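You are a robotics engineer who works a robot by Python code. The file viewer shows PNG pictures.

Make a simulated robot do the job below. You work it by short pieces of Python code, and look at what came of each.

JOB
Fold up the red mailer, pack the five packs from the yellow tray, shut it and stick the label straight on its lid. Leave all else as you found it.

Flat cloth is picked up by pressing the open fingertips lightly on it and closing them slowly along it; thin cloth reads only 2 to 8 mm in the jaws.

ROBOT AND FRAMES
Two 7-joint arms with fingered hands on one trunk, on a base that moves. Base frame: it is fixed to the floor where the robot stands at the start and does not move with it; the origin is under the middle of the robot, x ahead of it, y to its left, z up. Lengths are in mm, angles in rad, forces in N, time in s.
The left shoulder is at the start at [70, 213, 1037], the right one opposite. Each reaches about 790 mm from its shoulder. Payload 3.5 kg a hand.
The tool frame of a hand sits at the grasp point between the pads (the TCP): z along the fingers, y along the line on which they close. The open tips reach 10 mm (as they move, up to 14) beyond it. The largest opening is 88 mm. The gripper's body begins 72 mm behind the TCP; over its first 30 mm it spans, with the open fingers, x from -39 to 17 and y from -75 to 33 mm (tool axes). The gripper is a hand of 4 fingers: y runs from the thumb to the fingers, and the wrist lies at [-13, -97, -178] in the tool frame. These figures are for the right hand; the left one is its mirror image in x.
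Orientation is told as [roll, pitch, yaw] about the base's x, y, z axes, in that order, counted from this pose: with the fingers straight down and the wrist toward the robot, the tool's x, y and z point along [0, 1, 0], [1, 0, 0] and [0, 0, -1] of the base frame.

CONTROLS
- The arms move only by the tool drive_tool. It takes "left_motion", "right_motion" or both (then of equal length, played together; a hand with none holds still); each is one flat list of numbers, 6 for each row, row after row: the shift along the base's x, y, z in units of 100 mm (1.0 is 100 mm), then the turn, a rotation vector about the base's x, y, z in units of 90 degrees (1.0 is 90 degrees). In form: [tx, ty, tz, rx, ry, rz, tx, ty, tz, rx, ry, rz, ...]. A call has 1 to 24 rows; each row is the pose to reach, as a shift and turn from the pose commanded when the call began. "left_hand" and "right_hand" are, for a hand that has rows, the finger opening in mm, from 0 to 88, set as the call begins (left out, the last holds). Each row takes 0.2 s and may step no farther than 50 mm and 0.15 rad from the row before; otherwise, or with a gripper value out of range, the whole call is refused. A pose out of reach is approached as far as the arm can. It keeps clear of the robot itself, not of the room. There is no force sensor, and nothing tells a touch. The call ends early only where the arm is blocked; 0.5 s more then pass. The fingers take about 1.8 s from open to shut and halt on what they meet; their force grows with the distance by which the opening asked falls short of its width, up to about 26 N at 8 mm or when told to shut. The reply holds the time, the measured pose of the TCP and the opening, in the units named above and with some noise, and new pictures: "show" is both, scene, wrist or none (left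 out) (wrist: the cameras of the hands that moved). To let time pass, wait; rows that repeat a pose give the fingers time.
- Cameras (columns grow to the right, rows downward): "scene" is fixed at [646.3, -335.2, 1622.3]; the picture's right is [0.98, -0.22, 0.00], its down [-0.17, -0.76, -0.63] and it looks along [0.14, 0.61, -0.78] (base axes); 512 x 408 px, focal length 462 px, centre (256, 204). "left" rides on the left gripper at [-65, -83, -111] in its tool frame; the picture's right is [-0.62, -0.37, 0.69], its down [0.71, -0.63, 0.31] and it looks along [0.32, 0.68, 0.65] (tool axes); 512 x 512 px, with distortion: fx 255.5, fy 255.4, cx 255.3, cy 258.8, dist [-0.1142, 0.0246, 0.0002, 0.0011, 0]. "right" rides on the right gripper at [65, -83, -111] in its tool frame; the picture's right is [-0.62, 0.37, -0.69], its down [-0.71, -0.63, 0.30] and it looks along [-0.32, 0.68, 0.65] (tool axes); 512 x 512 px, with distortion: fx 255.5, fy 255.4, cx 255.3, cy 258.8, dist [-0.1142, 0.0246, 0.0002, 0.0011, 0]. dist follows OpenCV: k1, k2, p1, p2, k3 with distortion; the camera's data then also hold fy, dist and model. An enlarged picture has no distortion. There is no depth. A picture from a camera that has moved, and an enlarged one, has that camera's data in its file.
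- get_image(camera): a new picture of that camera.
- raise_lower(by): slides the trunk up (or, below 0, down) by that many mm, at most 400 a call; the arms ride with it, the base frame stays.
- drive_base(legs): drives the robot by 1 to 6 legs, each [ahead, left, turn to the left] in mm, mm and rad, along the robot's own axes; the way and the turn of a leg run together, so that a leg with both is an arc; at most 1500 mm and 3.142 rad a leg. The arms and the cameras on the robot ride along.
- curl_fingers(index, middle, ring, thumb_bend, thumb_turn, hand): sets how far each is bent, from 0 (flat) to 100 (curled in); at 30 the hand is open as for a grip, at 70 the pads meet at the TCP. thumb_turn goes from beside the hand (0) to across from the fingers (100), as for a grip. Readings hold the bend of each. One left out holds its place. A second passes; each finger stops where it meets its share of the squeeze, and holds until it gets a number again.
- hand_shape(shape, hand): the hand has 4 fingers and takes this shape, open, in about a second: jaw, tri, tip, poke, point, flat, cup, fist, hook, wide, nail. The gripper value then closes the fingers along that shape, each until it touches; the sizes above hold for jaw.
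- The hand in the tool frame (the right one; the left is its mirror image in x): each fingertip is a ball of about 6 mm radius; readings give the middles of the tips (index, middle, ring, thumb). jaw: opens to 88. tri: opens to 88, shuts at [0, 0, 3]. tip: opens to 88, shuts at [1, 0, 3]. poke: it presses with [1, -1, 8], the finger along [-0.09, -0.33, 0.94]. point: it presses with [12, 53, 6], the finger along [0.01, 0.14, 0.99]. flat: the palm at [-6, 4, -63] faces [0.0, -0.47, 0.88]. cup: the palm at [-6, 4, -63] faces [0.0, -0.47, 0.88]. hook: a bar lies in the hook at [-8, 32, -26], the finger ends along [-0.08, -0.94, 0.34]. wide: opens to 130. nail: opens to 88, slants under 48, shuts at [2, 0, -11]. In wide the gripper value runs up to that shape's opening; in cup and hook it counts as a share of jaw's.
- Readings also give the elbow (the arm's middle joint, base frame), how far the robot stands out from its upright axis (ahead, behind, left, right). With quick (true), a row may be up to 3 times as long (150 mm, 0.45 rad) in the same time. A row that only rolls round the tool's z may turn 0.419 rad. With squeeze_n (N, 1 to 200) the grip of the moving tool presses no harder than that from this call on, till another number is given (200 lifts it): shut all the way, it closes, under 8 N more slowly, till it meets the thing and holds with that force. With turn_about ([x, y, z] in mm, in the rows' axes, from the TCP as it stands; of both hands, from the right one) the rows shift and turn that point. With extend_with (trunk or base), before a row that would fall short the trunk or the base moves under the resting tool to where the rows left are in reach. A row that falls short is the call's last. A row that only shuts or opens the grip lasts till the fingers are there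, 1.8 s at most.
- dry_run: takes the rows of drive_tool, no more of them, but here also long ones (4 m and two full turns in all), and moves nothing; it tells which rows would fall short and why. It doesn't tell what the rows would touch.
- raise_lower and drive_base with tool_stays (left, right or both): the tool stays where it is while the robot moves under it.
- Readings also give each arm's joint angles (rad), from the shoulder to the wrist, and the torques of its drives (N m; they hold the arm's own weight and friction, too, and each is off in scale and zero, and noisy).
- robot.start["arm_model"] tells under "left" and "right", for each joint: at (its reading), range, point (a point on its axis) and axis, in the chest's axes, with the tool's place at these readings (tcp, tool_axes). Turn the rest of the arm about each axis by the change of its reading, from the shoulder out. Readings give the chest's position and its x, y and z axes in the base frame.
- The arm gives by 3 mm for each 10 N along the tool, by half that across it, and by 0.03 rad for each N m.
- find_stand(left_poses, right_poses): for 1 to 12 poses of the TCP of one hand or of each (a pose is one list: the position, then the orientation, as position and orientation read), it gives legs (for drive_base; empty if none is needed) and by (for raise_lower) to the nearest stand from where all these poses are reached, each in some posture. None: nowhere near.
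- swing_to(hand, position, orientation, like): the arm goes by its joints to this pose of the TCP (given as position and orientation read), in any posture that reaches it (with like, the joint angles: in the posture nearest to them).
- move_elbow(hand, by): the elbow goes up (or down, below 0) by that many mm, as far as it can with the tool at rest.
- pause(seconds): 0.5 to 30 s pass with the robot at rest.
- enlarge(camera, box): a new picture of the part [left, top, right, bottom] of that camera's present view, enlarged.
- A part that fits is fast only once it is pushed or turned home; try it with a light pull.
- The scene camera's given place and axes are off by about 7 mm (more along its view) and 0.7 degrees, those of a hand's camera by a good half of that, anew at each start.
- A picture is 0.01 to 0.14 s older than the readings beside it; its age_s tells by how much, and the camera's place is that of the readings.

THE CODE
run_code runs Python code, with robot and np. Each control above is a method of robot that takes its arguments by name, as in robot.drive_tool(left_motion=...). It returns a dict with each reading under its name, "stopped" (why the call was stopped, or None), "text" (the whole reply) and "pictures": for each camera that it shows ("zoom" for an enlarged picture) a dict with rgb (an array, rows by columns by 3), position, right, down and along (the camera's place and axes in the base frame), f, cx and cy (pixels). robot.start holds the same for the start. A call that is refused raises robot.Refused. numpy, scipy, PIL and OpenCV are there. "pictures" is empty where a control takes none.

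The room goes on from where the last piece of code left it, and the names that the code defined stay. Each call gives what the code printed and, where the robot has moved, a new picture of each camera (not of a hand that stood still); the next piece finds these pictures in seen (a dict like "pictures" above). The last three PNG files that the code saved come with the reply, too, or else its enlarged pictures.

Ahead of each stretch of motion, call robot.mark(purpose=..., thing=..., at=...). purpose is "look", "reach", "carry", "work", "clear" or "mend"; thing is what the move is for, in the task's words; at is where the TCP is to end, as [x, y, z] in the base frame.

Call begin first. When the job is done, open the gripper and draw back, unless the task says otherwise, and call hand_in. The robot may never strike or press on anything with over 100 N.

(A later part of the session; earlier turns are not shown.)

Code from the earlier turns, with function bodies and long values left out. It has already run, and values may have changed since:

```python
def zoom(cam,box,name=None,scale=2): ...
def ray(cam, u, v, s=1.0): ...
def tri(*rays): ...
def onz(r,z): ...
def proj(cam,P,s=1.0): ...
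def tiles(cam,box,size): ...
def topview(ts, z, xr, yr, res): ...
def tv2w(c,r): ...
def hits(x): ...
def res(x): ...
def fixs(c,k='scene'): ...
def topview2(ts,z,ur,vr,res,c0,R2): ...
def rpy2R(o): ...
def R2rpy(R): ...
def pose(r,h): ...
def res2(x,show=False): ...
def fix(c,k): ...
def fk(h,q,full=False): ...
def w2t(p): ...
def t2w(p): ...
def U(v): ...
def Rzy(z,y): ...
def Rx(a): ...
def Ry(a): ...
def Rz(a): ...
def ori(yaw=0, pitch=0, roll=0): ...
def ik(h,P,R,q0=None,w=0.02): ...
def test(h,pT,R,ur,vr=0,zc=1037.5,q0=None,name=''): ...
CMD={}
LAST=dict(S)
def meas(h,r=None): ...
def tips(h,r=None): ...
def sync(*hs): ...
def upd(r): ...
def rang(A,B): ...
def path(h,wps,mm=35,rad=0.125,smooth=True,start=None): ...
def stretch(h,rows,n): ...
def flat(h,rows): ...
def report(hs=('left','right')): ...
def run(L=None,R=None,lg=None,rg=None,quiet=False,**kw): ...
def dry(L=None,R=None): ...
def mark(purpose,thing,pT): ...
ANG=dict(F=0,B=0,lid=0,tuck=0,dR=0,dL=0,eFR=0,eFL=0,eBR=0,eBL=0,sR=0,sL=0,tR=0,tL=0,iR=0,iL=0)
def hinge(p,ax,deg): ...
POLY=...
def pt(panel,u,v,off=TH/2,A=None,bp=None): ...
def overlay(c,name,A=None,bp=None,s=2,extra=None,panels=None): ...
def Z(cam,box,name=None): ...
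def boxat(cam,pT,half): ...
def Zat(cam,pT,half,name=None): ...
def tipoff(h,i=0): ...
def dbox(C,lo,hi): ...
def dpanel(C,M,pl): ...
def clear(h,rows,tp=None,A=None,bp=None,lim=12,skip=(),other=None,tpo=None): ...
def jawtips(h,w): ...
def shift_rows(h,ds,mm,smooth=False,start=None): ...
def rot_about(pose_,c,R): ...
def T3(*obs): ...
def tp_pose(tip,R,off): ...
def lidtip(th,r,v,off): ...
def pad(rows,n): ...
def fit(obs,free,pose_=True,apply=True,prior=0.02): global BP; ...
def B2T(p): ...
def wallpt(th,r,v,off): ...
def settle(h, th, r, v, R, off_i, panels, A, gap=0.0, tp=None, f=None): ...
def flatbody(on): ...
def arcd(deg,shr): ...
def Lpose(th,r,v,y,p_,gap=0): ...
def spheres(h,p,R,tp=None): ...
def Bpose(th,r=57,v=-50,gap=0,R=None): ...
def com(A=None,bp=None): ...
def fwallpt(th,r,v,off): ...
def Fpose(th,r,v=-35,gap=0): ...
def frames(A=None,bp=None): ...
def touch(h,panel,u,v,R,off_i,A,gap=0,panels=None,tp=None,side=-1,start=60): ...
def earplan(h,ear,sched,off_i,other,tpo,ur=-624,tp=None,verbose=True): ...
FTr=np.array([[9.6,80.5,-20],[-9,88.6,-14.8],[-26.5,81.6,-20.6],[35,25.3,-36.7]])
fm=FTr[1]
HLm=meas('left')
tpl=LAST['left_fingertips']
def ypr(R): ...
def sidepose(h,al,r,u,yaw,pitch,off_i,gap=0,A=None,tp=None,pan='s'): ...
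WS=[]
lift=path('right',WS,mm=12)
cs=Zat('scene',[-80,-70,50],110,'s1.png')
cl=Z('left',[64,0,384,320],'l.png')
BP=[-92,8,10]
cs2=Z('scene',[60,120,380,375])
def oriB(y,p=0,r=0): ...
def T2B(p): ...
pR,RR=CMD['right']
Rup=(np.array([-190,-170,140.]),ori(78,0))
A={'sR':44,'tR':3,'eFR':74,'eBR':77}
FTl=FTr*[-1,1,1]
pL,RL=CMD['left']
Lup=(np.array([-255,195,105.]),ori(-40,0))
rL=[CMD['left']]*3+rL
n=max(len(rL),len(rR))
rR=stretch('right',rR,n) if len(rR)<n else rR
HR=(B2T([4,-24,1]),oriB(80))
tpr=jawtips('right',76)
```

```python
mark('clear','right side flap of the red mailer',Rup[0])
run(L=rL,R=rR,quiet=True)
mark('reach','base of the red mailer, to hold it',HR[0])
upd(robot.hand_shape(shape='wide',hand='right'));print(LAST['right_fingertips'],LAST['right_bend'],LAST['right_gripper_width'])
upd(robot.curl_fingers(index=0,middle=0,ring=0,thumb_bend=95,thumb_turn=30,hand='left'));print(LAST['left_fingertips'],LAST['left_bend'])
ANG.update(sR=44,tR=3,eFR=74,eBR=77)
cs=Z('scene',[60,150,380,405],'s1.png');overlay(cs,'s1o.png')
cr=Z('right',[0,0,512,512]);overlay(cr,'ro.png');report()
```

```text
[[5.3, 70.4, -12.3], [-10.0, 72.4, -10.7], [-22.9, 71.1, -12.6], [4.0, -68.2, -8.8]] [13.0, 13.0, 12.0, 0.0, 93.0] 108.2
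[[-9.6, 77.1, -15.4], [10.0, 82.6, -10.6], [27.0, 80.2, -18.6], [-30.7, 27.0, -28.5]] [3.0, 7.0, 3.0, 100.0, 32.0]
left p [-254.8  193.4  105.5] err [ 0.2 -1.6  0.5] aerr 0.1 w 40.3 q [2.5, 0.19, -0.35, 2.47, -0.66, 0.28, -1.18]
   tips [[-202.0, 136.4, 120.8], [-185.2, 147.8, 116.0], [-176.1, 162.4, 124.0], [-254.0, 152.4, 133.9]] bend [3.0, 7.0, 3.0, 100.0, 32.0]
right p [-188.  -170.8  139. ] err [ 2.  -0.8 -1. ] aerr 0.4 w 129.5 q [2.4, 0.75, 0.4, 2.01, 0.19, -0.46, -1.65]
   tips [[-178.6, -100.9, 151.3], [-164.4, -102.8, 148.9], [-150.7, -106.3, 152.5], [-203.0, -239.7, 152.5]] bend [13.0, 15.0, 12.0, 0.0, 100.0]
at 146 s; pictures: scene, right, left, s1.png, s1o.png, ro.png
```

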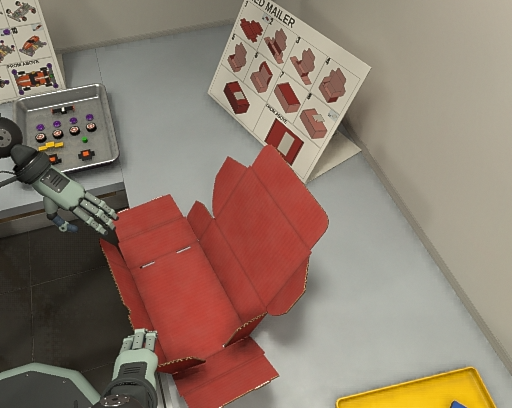

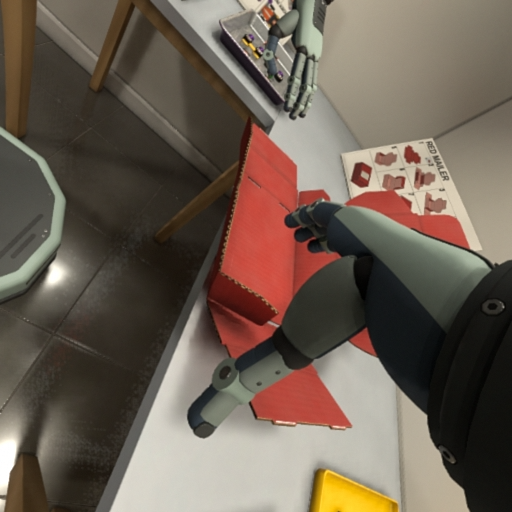

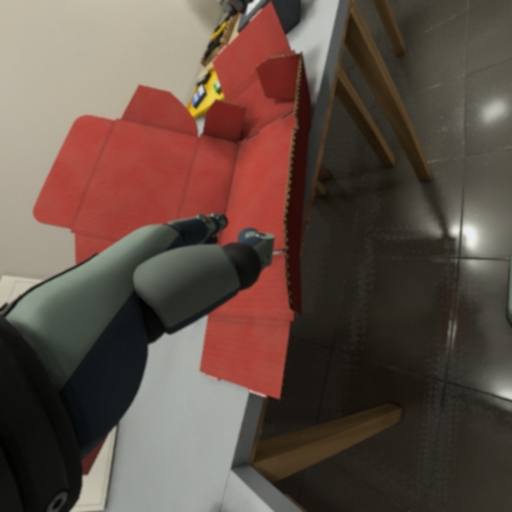

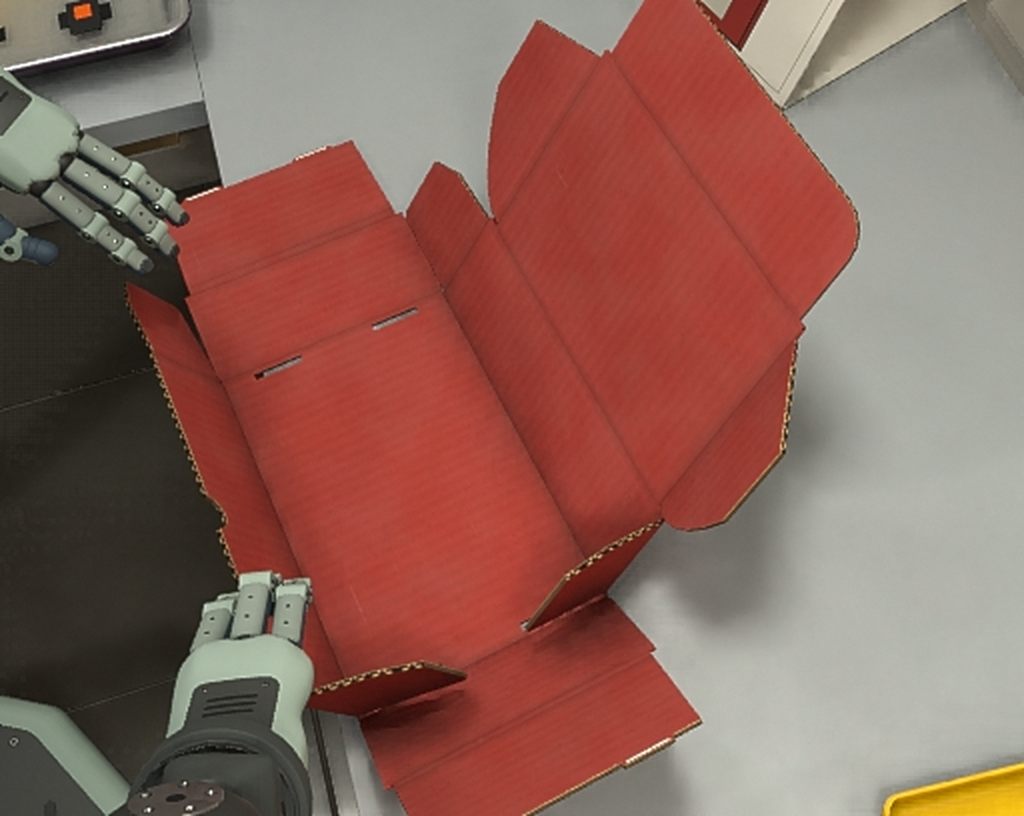

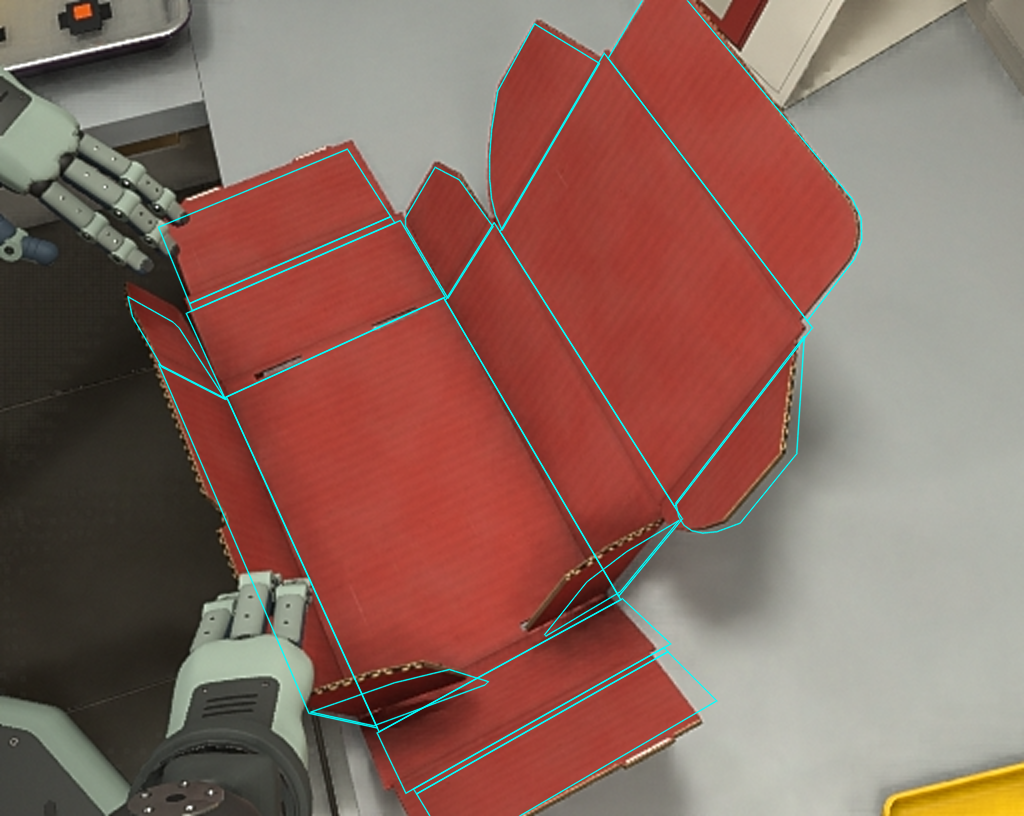

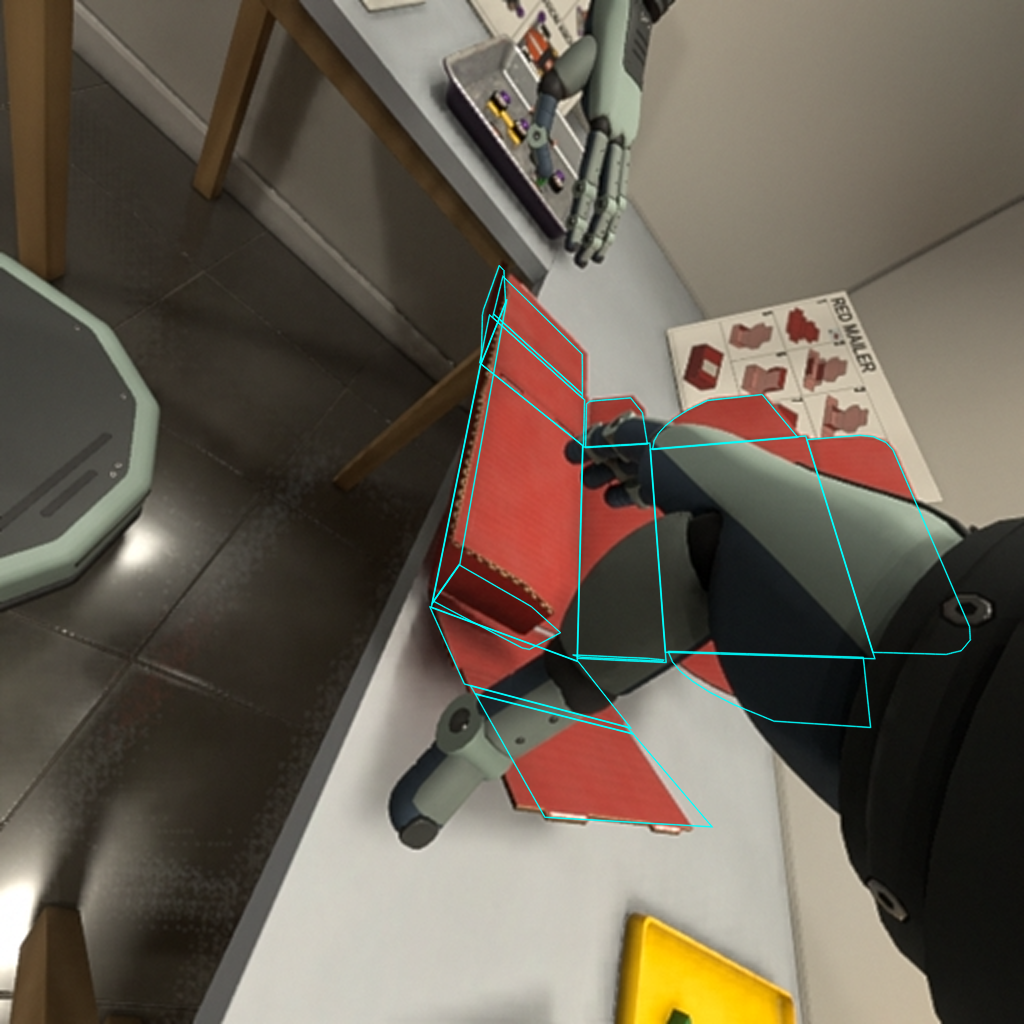

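```python
fit([(cs,('iR',70.8,-271.6),(701,721)),(cs,('sR',77.7,-194),(655,650)),(cs,('sR',-77.7,-194),(387,788)),(cs,('F',-149.5,-118.3),(312,694)),(cs,('eFL',-131.7,190),(128,285)),(cs,('sL',-77.7,194),(187,298),1.1),(cs,('iL',70.8,271.6),(353,142),1.1),(cs,('sL',77.7,194),(402,213),1.1),(cs,('lid',298.7,-109.8),(804,327)),(cs,('lid',298.7,109.8),(607,51)),(cs,('B',149.7,118.3),(492,218)),(cs,('eBL',131.7,190),(438,162)),
(cs,('eFR',-131.7,-190),(424,663)),(cs,('eFR',-83.7,-190),(464,675)),(cs,('eBR',131.7,-190),(568,575)),(cs,('eBR',83.7,-190),(528,626)),(cs,('eBR',147,-117.3),(661,521)),(cs,('base',-40.5,114.2),(278,367),1.1),(cs,('base',40.5,114.2),(395,318),1.1),(cs,('dR',270,-173),(783,450)),
(cr,('iR',-70.8,-271.6),(516,807)),(cr,('iR',70.8,-271.6),(690,827)),(cr,('eFR',-131.7,-190),(550,612)),(cr,('F',-149.5,-118.3),(452,540))],['sR','tR','F','B','eFR','eBR','eFL','eBL','lid','dR'])
overlay(cs,'s1o.png')
HR=(B2T([4,-24,1]),oriB(80));tpr=jawtips('right',76);HRm=(HR[0]+[0,0,7],HR[1])
FTl=np.array(LAST['left_fingertips']);fmL=FTl[1];fiL=FTl[0];b=BP[2]
sF=[(-6,69,55,28,35-b,0,8),(20,74,55,28,42-b,0,0),(45,76,55,28,55-b,0,0),(70,75,55,28,72-b,-3,-1),(95,73,55,28,92-b,-6,-1),(120,70,55,28,112-b,-8,-2),(141,67,55,28,126-b,-10,-2)]
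WFL=earplan('left','eFL',sF,fmL,HRm,tpr,tp=FTl)
for p,R in WFL: print(p.round(0),ypr(R),(p+R@fmL).round(0))
```

```text
iR 70.8 -271.6 0.7;   sR 77.7 -194 0.6;   sR -77.7 -194 0.8;   F -149.5 -118.3 10.9;   eFL -131.7 190 1.8;   sL -77.7 194 0.9;   iL 70.8 271.6 2.0;   sL 77.7 194 0.9;   lid 298.7 -109.8 1.3;   lid 298.7 109.8 0.5;   B 149.7 118.3 0.7;   eBL 131.7 190 0.9;   eFR -131.7 -190 4.1;   eFR -83.7 -190 3.8;   eBR 131.7 -190 0.6;   eBR 83.7 -190 1.4;   eBR 147 -117.3 2.4;   base -40.5 114.2 0.9;   base 40.5 114.2 0.4;   dR 270 -173 1.3;   iR -70.8 -271.6 0.9;   iR 70.8 -271.6 0.6;   eFR -131.7 -190 2.8;   F -149.5 -118.3 2.1;
pose [-88.6  16.    9.1] {'sR': 40.6, 'tR': 1.4, 'F': 67.7, 'B': 56.3, 'eFR': 74.2, 'eBR': 78.1, 'eFL': -8.6, 'eBL': -1.3, 'lid': 0.6, 'dR': 33.7}
-6 (26.5, 'eFL', 'r1') ik 0 0.00 left 1 rows; near: {}
20 (12.5, 'eFL', 'r1') ik 0 0.13 left 1 rows; near: {}
45 (8.5, 'eFL', 'r1') ik 0 0.33 left 1 rows; near: {}
70 (6.0, 'eFL', 'm1') ik 0 0.56 left 1 rows; near: {}
95 (6.0, 'eFL', 'm1') ik 0 0.57 left 1 rows; near: {}
120 (5.0, 'eFL', 'm1') ik 0 0.50 left 1 rows; near: {}
141 (5.0, 'eFL', 'm1') ik 0 0.43 left 1 rows; near: {}
[-309.  192.    5.] (-26, 0, 0) [-231.  165.   16.]
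[-267.  211.   19.] (-33, 0, 0) [-193.  175.   30.]
[-230.  220.   26.] (-46, 0, 0) [-165.  168.   36.]
[-193.  220.   35.] (-63, -3, 0) [-146.  150.   41.]
[-159.  209.   42.] (-83, -6, 0) [-139.  128.   44.]
[-133.  186.   46.] (-103, -8, 0) [-142.  103.   45.]
[-124.  163.   46.] (-117, -10, 0) [-152.   85.   42.]
at 146 s; pictures: s1o.png
```

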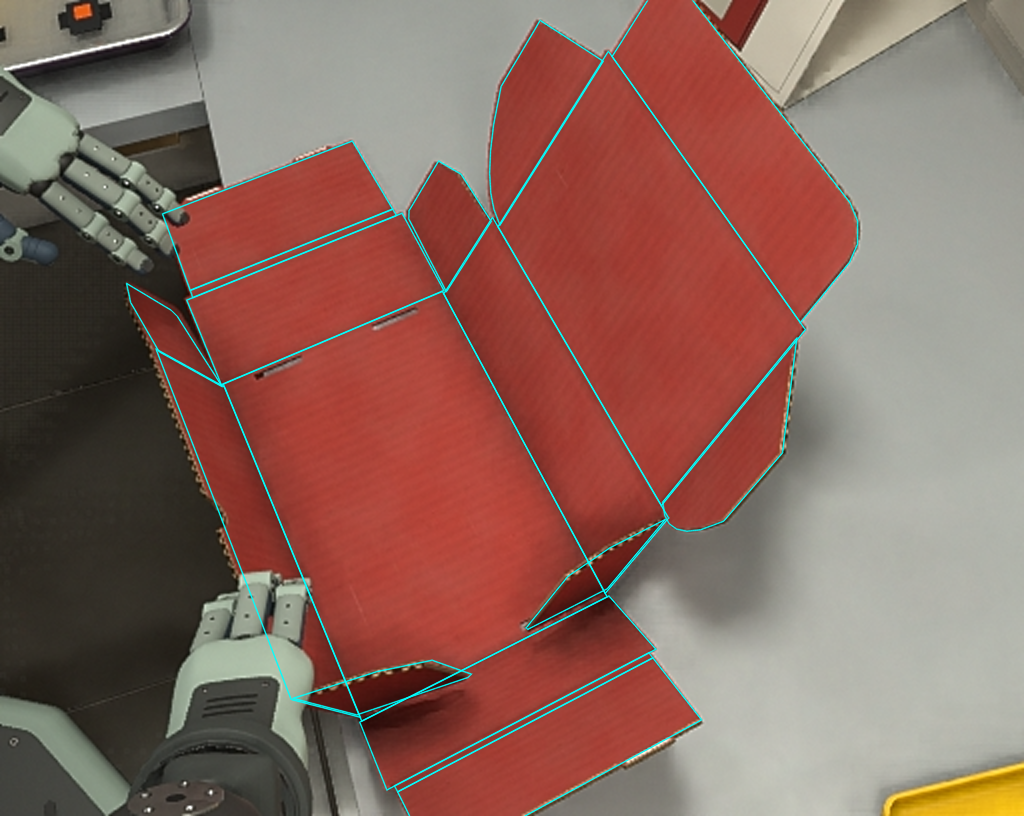

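```python
fit([(cs,('iR',70.8,-271.6),(701,721)),(cs,('sR',77.7,-194),(655,650)),(cs,('sR',-77.7,-194),(387,788)),(cs,('eFL',-131.7,190),(128,285)),(cs,('sL',-77.7,194),(187,298),1.1),(cs,('iL',70.8,271.6),(353,142),1.1),(cs,('sL',77.7,194),(402,213),1.1),(cs,('lid',298.7,-109.8),(804,327)),(cs,('lid',298.7,109.8),(607,51)),(cs,('B',149.7,118.3),(492,218)),(cs,('eBL',131.7,190),(438,162)),
(cs,('eFR',-131.7,-190),(424,663)),(cs,('eFR',-83.7,-190),(464,675)),(cs,('eBR',131.7,-190),(568,575)),(cs,('eBR',83.7,-190),(528,626)),(cs,('eBR',147,-117.3),(661,521)),(cs,('base',-40.5,114.2),(278,367),1.1),(cs,('base',40.5,114.2),(395,318),1.1),(cs,('dR',270,-173),(783,450)),
(cr,('iR',-70.8,-271.6),(516,807)),(cr,('iR',70.8,-271.6),(690,827)),(cr,('eFR',-131.7,-190),(550,612)),(cr,('F',-149.5,-118.3),(452,540))],['sR','tR','F','B','eFR','eBR','eFL','eBL','lid','dR'])
HR=(B2T([4,-24,1]),oriB(80));HRm=(HR[0]+[0,0,7],HR[1]);b=BP[2]
sF=[(ANG['eFL'],ANG['F'],55,28,42-b,0,6),(20,73,55,28,47-b,0,0),(45,75,55,28,57-b,0,0),(70,74,55,28,72-b,-3,-1),(95,72,55,28,92-b,-6,-1),(120,69,55,28,112-b,-8,-2),(141,66,55,28,126-b,-10,-2)]
WFL=earplan('left','eFL',sF,fmL,HRm,tpr,tp=FTl)
pL,RL=CMD['left']
rL=path('left',[(np.array([-292,208,80.]),ori(-37,0)),(np.array([-305,206,30.]),ori(-34,0)),WFL[0]],mm=22)
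clear('left',rL,lim=25)
rR=path('right',[(HR[0]+[-25,-35,105],oriB(77)),(HR[0]+[0,0,45],HR[1]),(HR[0]+[0,0,14],HR[1])],mm=32)+[(HR[0]+[0,0,5],HR[1]),HR]
flatbody(False);clear('right',rR[:4],lim=25);clear('right',rR[:-2],tp=tpr,lim=25);flatbody(True)
foldF=path('left',WFL[1:],mm=16,start=WFL[0]);print(len(rL),len(rR),len(foldF))
dry(L=rL+foldF)
```

```text
iR 70.8 -271.6 0.7;   sR 77.7 -194 0.6;   sR -77.7 -194 0.8;   eFL -131.7 190 1.8;   sL -77.7 194 0.9;   iL 70.8 271.6 2.0;   sL 77.7 194 0.9;   lid 298.7 -109.8 1.3;   lid 298.7 109.8 0.6;   B 149.7 118.3 0.7;   eBL 131.7 190 0.9;   eFR -131.7 -190 0.1;   eFR -83.7 -190 2.0;   eBR 131.7 -190 0.6;   eBR 83.7 -190 1.5;   eBR 147 -117.3 2.4;   base -40.5 114.2 0.9;   base 40.5 114.2 0.4;   dR 270 -173 1.3;   iR -70.8 -271.6 0.9;   iR 70.8 -271.6 0.6;   eFR -131.7 -190 1.1;   F -149.5 -118.3 1.8;
pose [-88.7  16.1   9.1] {'sR': 40.6, 'tR': 1.4, 'F': 64.9, 'B': 56.2, 'eFR': 73.7, 'eBR': 78.1, 'eFL': -6.6, 'eBL': -1.3, 'lid': 0.7, 'dR': 33.7}
-6.5843766223472215 (26.5, 'eFL', 'r1') ik 0 0.05 left 1 rows; near: {}
20 (14.0, 'eFL', 'r1') ik 0 0.17 left 1 rows; near: {}
45 (9.0, 'eFL', 'r1') ik 0 0.34 left 1 rows; near: {}
70 (6.0, 'eFL', 'm1') ik 0 0.56 left 1 rows; near: {}
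95 (6.0, 'eFL', 'm1') ik 0 0.56 left 1 rows; near: {}
120 (5.0, 'eFL', 'm1') ik 0 0.50 left 1 rows; near: {}
141 (5.0, 'eFL', 'm1') ik 0 0.43 left 1 rows; near: {}
left 6 rows; near: {'eFL': (-4.5, 'r1', 4)}
right 4 rows; near: {}
right 9 rows; near: {'table': (5.8, 'm1', 8), 'base': (3.6, 'm1', 8)}
6 11 16
22 rows: left hand would fall short: row 1, 2, 3, 4 (row 1: joint 4 at its end (1 is at the shoulder); short by 4.0 mm and 0.0 rad; another posture of the arm reaches the last pose; with extend_with the robot looks for a place from which the rows are in reach)
left fingertips at the last pose, as now bent (base frame): [[520.0, 168.0, 830.0], [535.0, 158.0, 824.0], [552.0, 153.0, 831.0], [515.0, 220.0, 850.0]]
at 146 s; pictures: scene
```

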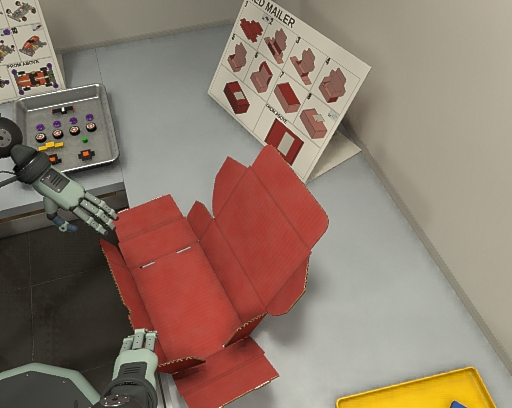

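```python
frL=FTl[2]
a=earplan('left','eFL',[(ANG['eFL'],ANG['F'],63,28,66-b,0,5),(20,72,58,28,64-b,0,0)],frL,HRm,tpr,tp=FTl)
a+=earplan('left','eFL',[(45,75,55,28,66-b,0,0),(70,74,55,28,76-b,-3,-1)],fmL,HRm,tpr,tp=FTl)
WFL2=a+WFL[4:]
for p,R in WFL2: print(p.round(0),ypr(R),(p+R@frL).round(0))
t0=WFL2[0][0]+WFL2[0][1]@frL
rL=path('left',[tp_pose([-222,200,92],ori(-52,0),frL),tp_pose([t0[0]-8,t0[1]+24,45],ori(-57,0),frL),WFL2[0]],mm=22)
clear('left',rL,lim=25)
foldF=path('left',WFL2[1:],mm=16,start=WFL2[0]);print(len(rL),len(rR),len(foldF))
dry(L=rL+foldF)
```

```text
-6.5843766223472215 (13.5, 'eFL', 'r0.8') ik 0 0.26 left 1 rows; near: {}
20 (7.0, 'eFL', 'r1') ik 0 0.32 left 1 rows; near: {}
45 (12.0, 'eFL', 'r1') ik 0 0.44 left 1 rows; near: {}
70 (6.0, 'eFL', 'r1') ik 0 0.61 left 1 rows; near: {}
[-289.  228.   -1.] (-57, 0, 0) [-223.  175.   18.]
[-256.  227.   13.] (-55, 0, 0) [-188.  177.   32.]
[-222.  234.   25.] (-57, 0, 0) [-156.  181.   44.]
[-189.  223.   35.] (-67, -3, 0) [-132.  159.   50.]
[-160.  209.   43.] (-83, -6, 0) [-123.  132.   53.]
[-134.  186.   46.] (-103, -8, 0) [-126.  100.   53.]
[-124.  163.   46.] (-117, -10, 0) [-137.   78.   51.]
left 8 rows; near: {'eFL': (4.4, 'r1', 6)}
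8 11 14
22 rows: every row is in reach
left fingertips at the last pose, as now bent (base frame): [[520.0, 168.0, 830.0], [535.0, 158.0, 824.0], [552.0, 153.0, 831.0], [515.0, 220.0, 850.0]]
at 146 s; pictures: scene
```

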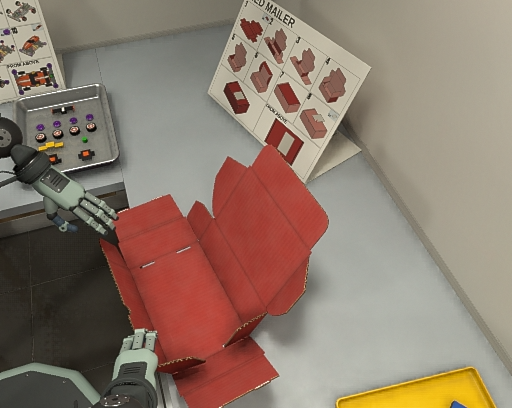

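```python
mark('reach','front left ear of the red mailer (right hand holds the base)',WFL2[0][0])
run(L=rL,R=rR,rg=76)
cs=Zat('scene',[-150,90,30],90,'s1.png');overlay(cs,'s1o.png',extra=list(tips('left'))+list(tips('right')))
```

```text
left p [-287.7  227.4   -0.7] err [ 1.4 -0.2  0.2] aerr 0.2 w 44.4 q [2.09, 0.47, -0.34, 2.26, -0.73, 0.18, -1.71]
   tips [[-250.8, 153.8, 20.4], [-231.4, 157.9, 16.3], [-220.7, 173.6, 19.2], [-301.4, 181.9, 32.3]] bend [0.0, 0.0, 0.0, 100.0, 27.0]
right p [-78.5  -5.6  10.8] err [2.4 1.4 9.8] aerr 1.4 w 74.2 q [1.71, 0.14, 0.62, 1.16, -0.04, -0.59, -1.58]
   tips [[-82.7, 39.0, 8.3], [-69.2, 36.6, 8.8], [-54.8, 38.4, 12.0], [-79.2, -51.0, 7.8]] bend [35.0, 37.0, 36.0, 36.0, 98.0]
at 149 s; pictures: scene, right, left, s1.png, s1o.png
```

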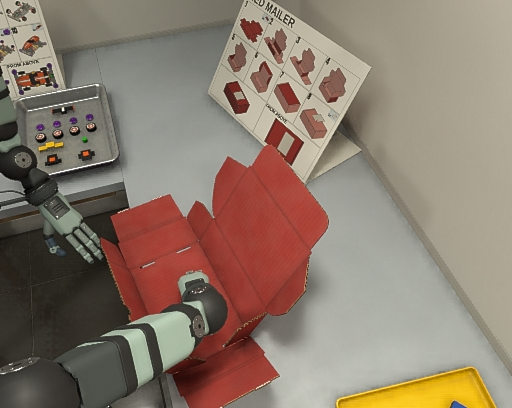

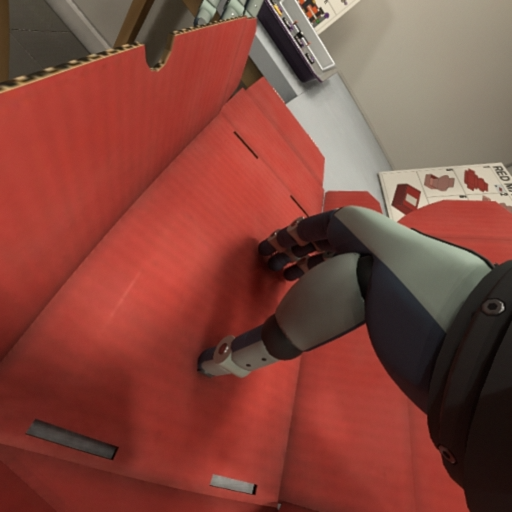

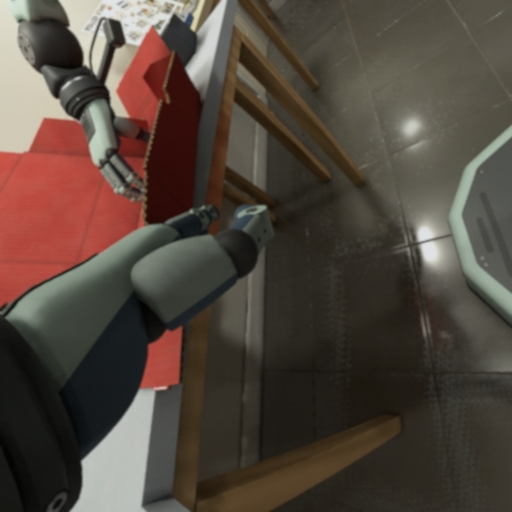

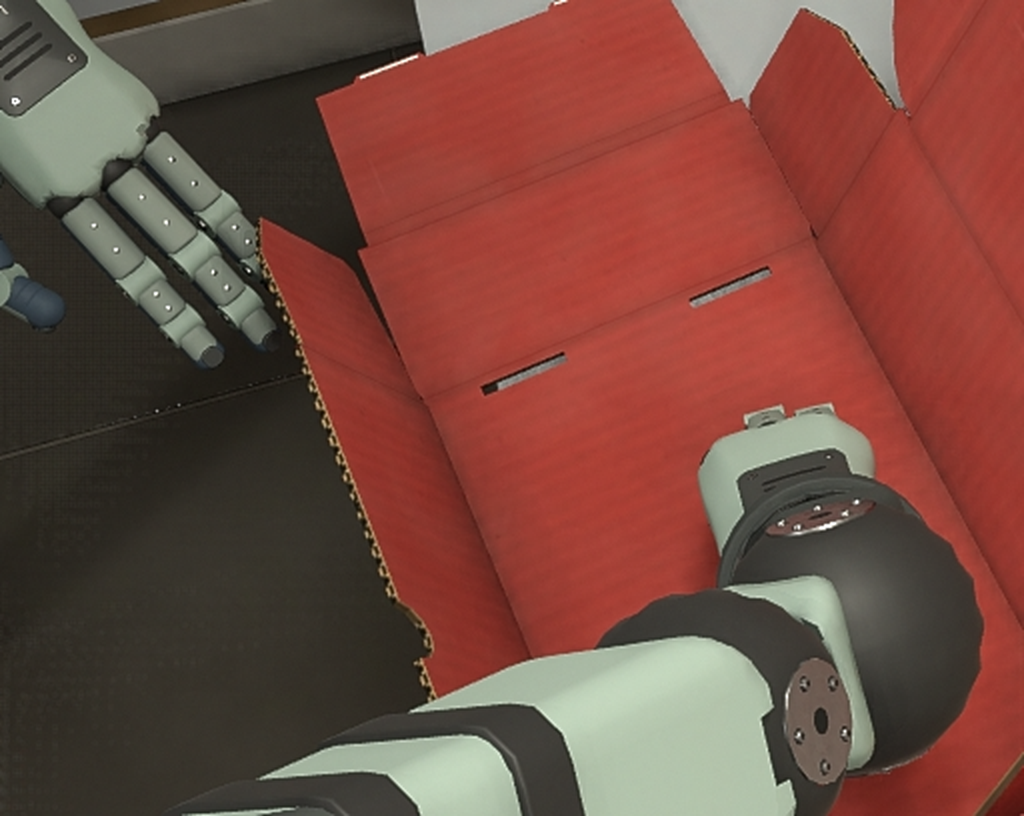

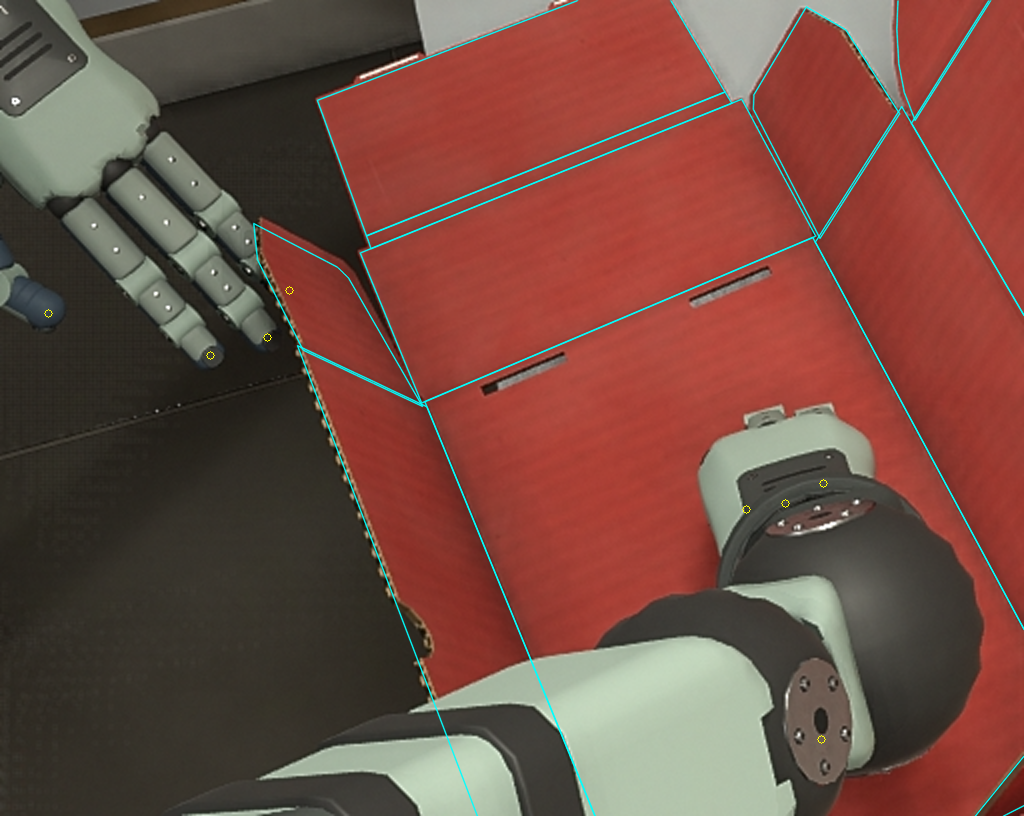

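```python
FTl=np.array(LAST['left_fingertips']);fiL,fmL,frL=FTl[:3];tpr=np.array(LAST['right_fingertips']);HRm=meas('right');ANG.update(F=66,eFL=-3)
a=earplan('left','eFL',[(20,72,58,28,64-b,0,0)],frL,HRm,tpr,tp=FTl)
a+=earplan('left','eFL',[(45,75,55,28,66-b,0,0),(70,74,55,28,76-b,-3,-1),(95,72,55,28,92-b,-6,-1),(120,70,55,28,112-b,-8,-2),(141,67,55,28,126-b,-10,-2)],fmL,HRm,tpr,tp=FTl)
WFL2=a
foldF=path('left',WFL2,mm=16)
mark('work','front left ear of the red mailer',WFL2[-1][0])
run(L=foldF)
cs=Zat('scene',[-130,90,30],90,'s1.png');overlay(cs,'s1o.png',A={'eFL':141},extra=list(tips('left')))
cr=Z('right',[128,0,384,256]);overlay(cr,'ro.png',A={'eFL':141})
```

```text
20 (7.0, 'eFL', 'r1') ik 0 0.33 left 1 rows; near: {}
45 (7.0, 'eFL', 'm1') ik 0 0.46 left 1 rows; near: {}
70 (6.0, 'eFL', 'm1') ik 0 0.62 left 1 rows; near: {}
95 (6.0, 'eFL', 'm1') ik 0 0.58 left 1 rows; near: {}
120 (5.0, 'eFL', 'm1') ik 0 0.51 left 1 rows; near: {}
141 (5.0, 'eFL', 'm1') ik 0 0.44 left 1 rows; near: {}
left p [-116.8  170.1   39.1] err [ 2.5  0.7 -1.3] aerr 0.2 w 44.4 q [1.96, 0.05, -0.14, 1.29, -0.75, -0.79, -1.64]
   tips [[-163.5, 99.5, 46.0], [-142.4, 84.6, 40.9], [-129.5, 82.4, 44.5], [-165.5, 154.8, 66.4]] bend [0.0, 2.0, 0.0, 100.0, 27.0]
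at 153 s; pictures: scene, left, s1.png, s1o.png, ro.png
```

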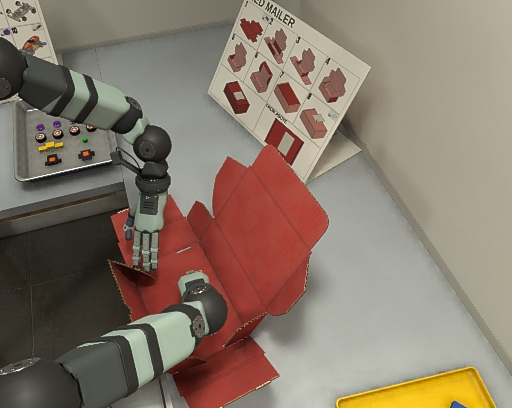

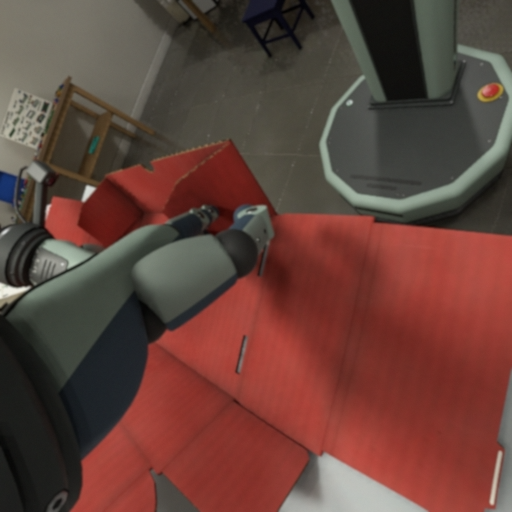

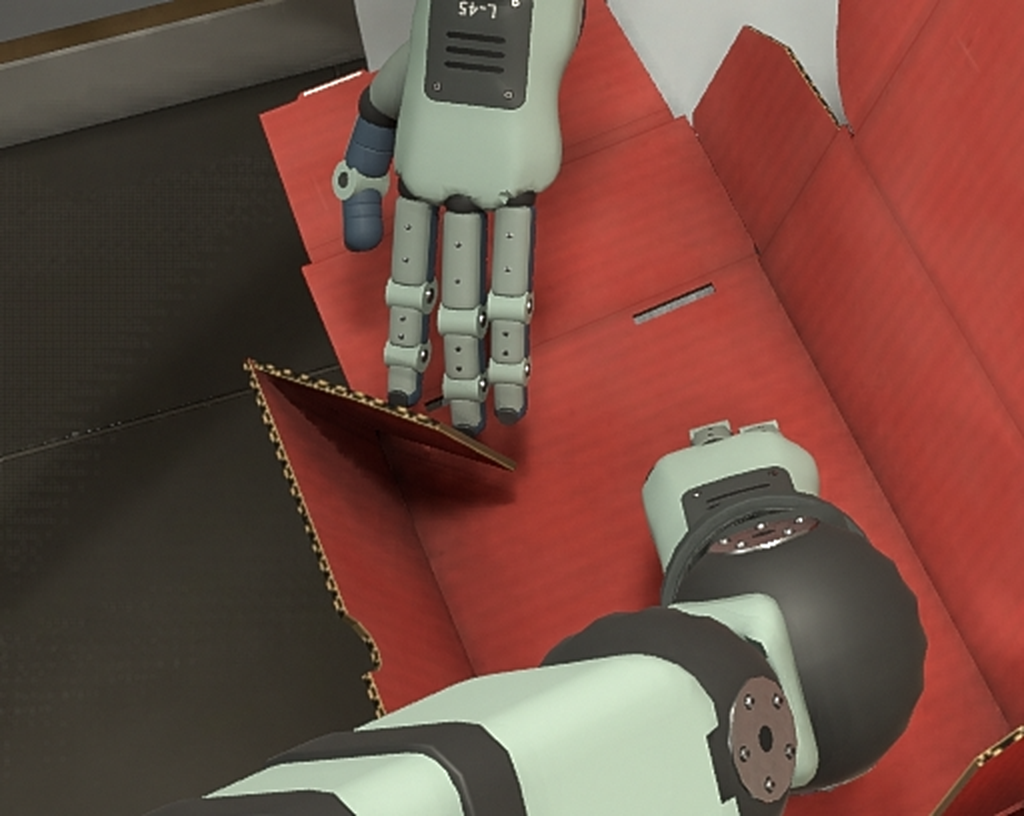

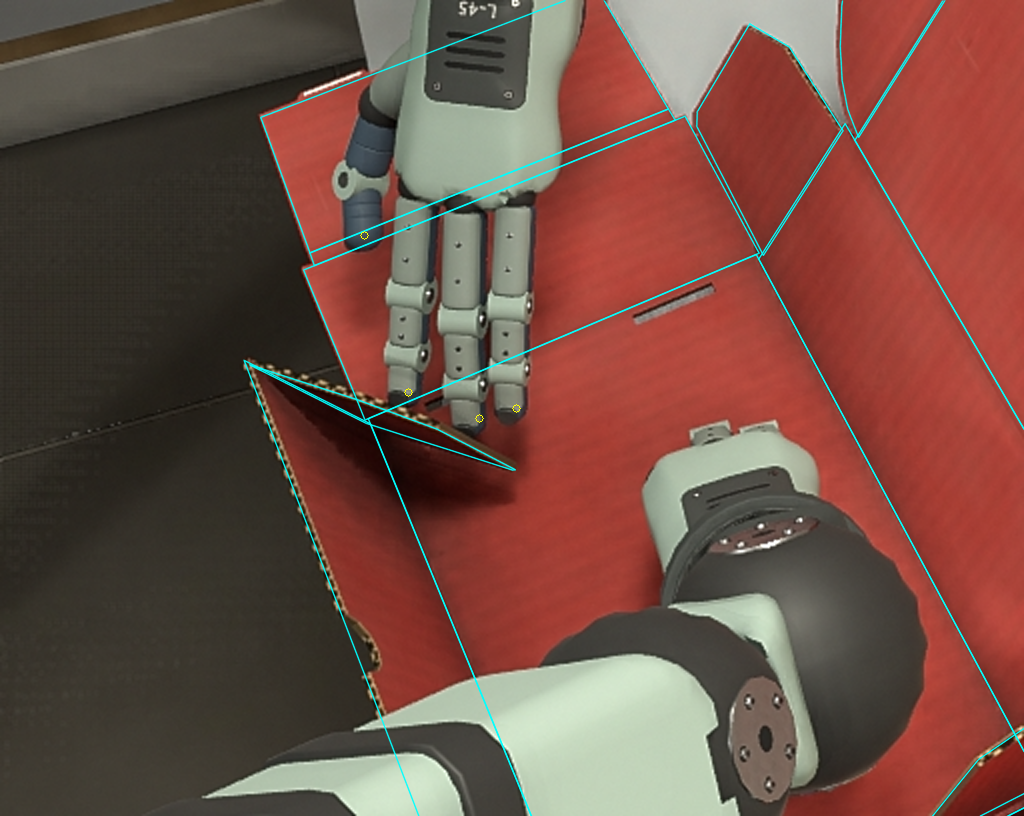

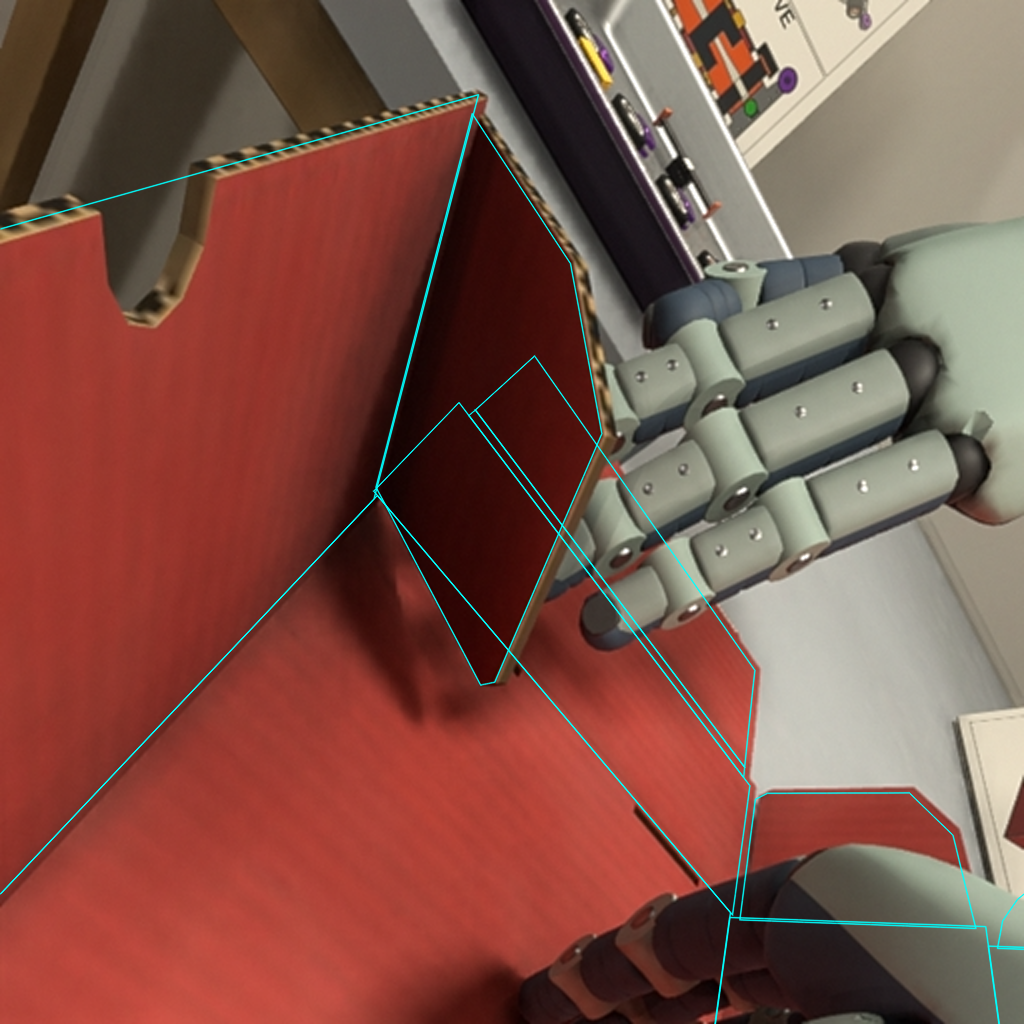

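```python
ANG['eFL']=73
a=earplan('left','eBL',[(0,56,65,44,78-b,0,4),(22,60,59,42,86-b,0,0),(48,63,54,40,93-b,0,0)],fiL,HRm,tpr,tp=FTl)
a+=earplan('left','eBL',[(75,62,55,32,95-b,0,0),(100,59,55,28,85-b,-3,0),(122,56,55,28,72-b,-6,0),(141,53,55,28,62-b,-8,-2)],fmL,HRm,tpr,tp=FTl)
WBL=a
for p,R in WBL: print(p.round(0),ypr(R),T2B(p+R@fiL).round(0))
back=[WFL2[4],WFL2[3],tp_pose(B2T([2,156,42]),oriB(-85,-3),fmL),tp_pose(B2T([54,210,37]),oriB(-79,0),fmL),tp_pose(B2T([104,211,31]),oriB(-77,0),fiL),WBL[0]]
rows=path('left',back,mm=28)
clear('left',rows[6:],other=HRm,tpo=tpr,lim=20)
foldB=path('left',WBL[1:],mm=14,start=WBL[0]);print(len(rows),len(foldB))
clear('left',foldB,other=HRm,tpo=tpr,lim=20,skip=('eBL',))
dry(L=rows+foldB)
```

```text
0 (18.0, 'eBL', 'i0.8') ik 0 0.63 left 1 rows; near: {}
22 (8.0, 'eBL', 'i0.8') ik 0 0.73 left 1 rows; near: {}
48 (7.0, 'eBL', 'i1') ik 0 0.72 left 1 rows; near: {}
75 (7.0, 'eBL', 'm1') ik 0 0.61 left 1 rows; near: {}
100 (7.0, 'eBL', 'm1') ik 0 0.64 left 1 rows; near: {}
122 (7.0, 'eBL', 'm1') ik 0 0.54 left 1 rows; near: {'eFL': (3.2, 'tIP', 0)}
141 (5.0, 'eBL', 'm1') ik 0 0.50 left 1 rows; near: {}
[-24. 294.   6.] (-69, 0, 0) [116. 182.  28.]
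[-42. 284.  24.] (-77, 0, 0) [ 85. 175.  45.]
[-51. 265.  32.] (-84, 0, 0) [ 63. 159.  53.]
[-80. 248.  36.] (-86, 0, 0) [ 28. 147.  58.]
[-94. 221.  41.] (-76, -3, 0) [ 24. 120.  58.]
[-103.  193.   45.] (-63, -6, 0) [31. 95. 57.]
[-101.  170.   42.] (-53, -8, 0) [43. 75. 52.]
left 7 rows; near: {'eBL': (2.6, 'i0.8', 6), 'table': (17.1, 'm1', 6)}
13 13
left 13 rows; near: {'eFL': (4.4, 'tIP', 10)}
26 rows: every row is in reach
left fingertips at the last pose, as now bent (base frame): [[629.0, 180.0, 833.0], [651.0, 195.0, 827.0], [656.0, 206.0, 832.0], [576.0, 198.0, 852.0]]
at 153 s; pictures: scene
```

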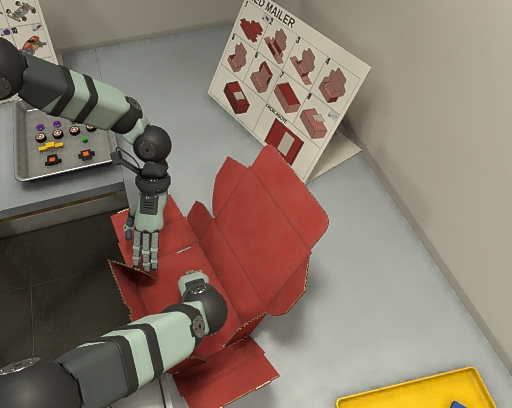

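```python
WBL=WBL[:4]+earplan('left','eBL',[(100,59,55,28,88-b,-3,0),(122,56,55,28,78-b,-6,0),(141,53,55,28,68-b,-8,-1)],fmL,HRm,tpr,tp=FTl)
foldB=path('left',WBL[1:],mm=14,start=WBL[0])
mark('reach','back left ear of the red mailer',WBL[0][0])
run(L=rows,quiet=True)
mark('work','back left ear of the red mailer',WBL[-1][0])
run(L=foldB)
cs=Zat('scene',[-80,90,30],100,'s1.png');overlay(cs,'s1o.png',A={'eBL':141,'B':53},extra=list(tips('left')))
cr=Z('right',[170,40,426,296]);overlay(cr,'ro.png',A={'eBL':141,'B':53})
```

```text
100 (7.0, 'eBL', 'm1') ik 0 0.65 left 1 rows; near: {}
122 (7.0, 'eBL', 'm1') ik 0 0.55 left 1 rows; near: {}
141 (6.0, 'eBL', 'm1') ik 0 0.50 left 1 rows; near: {}
left p [-93.6 174.8  42.3] err [ 0.7 -1.3 -0.2] aerr 0.5 w 43.6 q [2.08, 0.11, -0.1, 1.58, -0.52, -0.25, -0.98]
   tips [[-59.5, 97.8, 52.6], [-43.1, 102.9, 43.6], [-26.3, 117.5, 51.0], [-107.2, 126.3, 70.9]] bend [0.0, 3.0, 0.0, 100.0, 27.0]
at 161 s; pictures: scene, left, s1.png, s1o.png, ro.png
```

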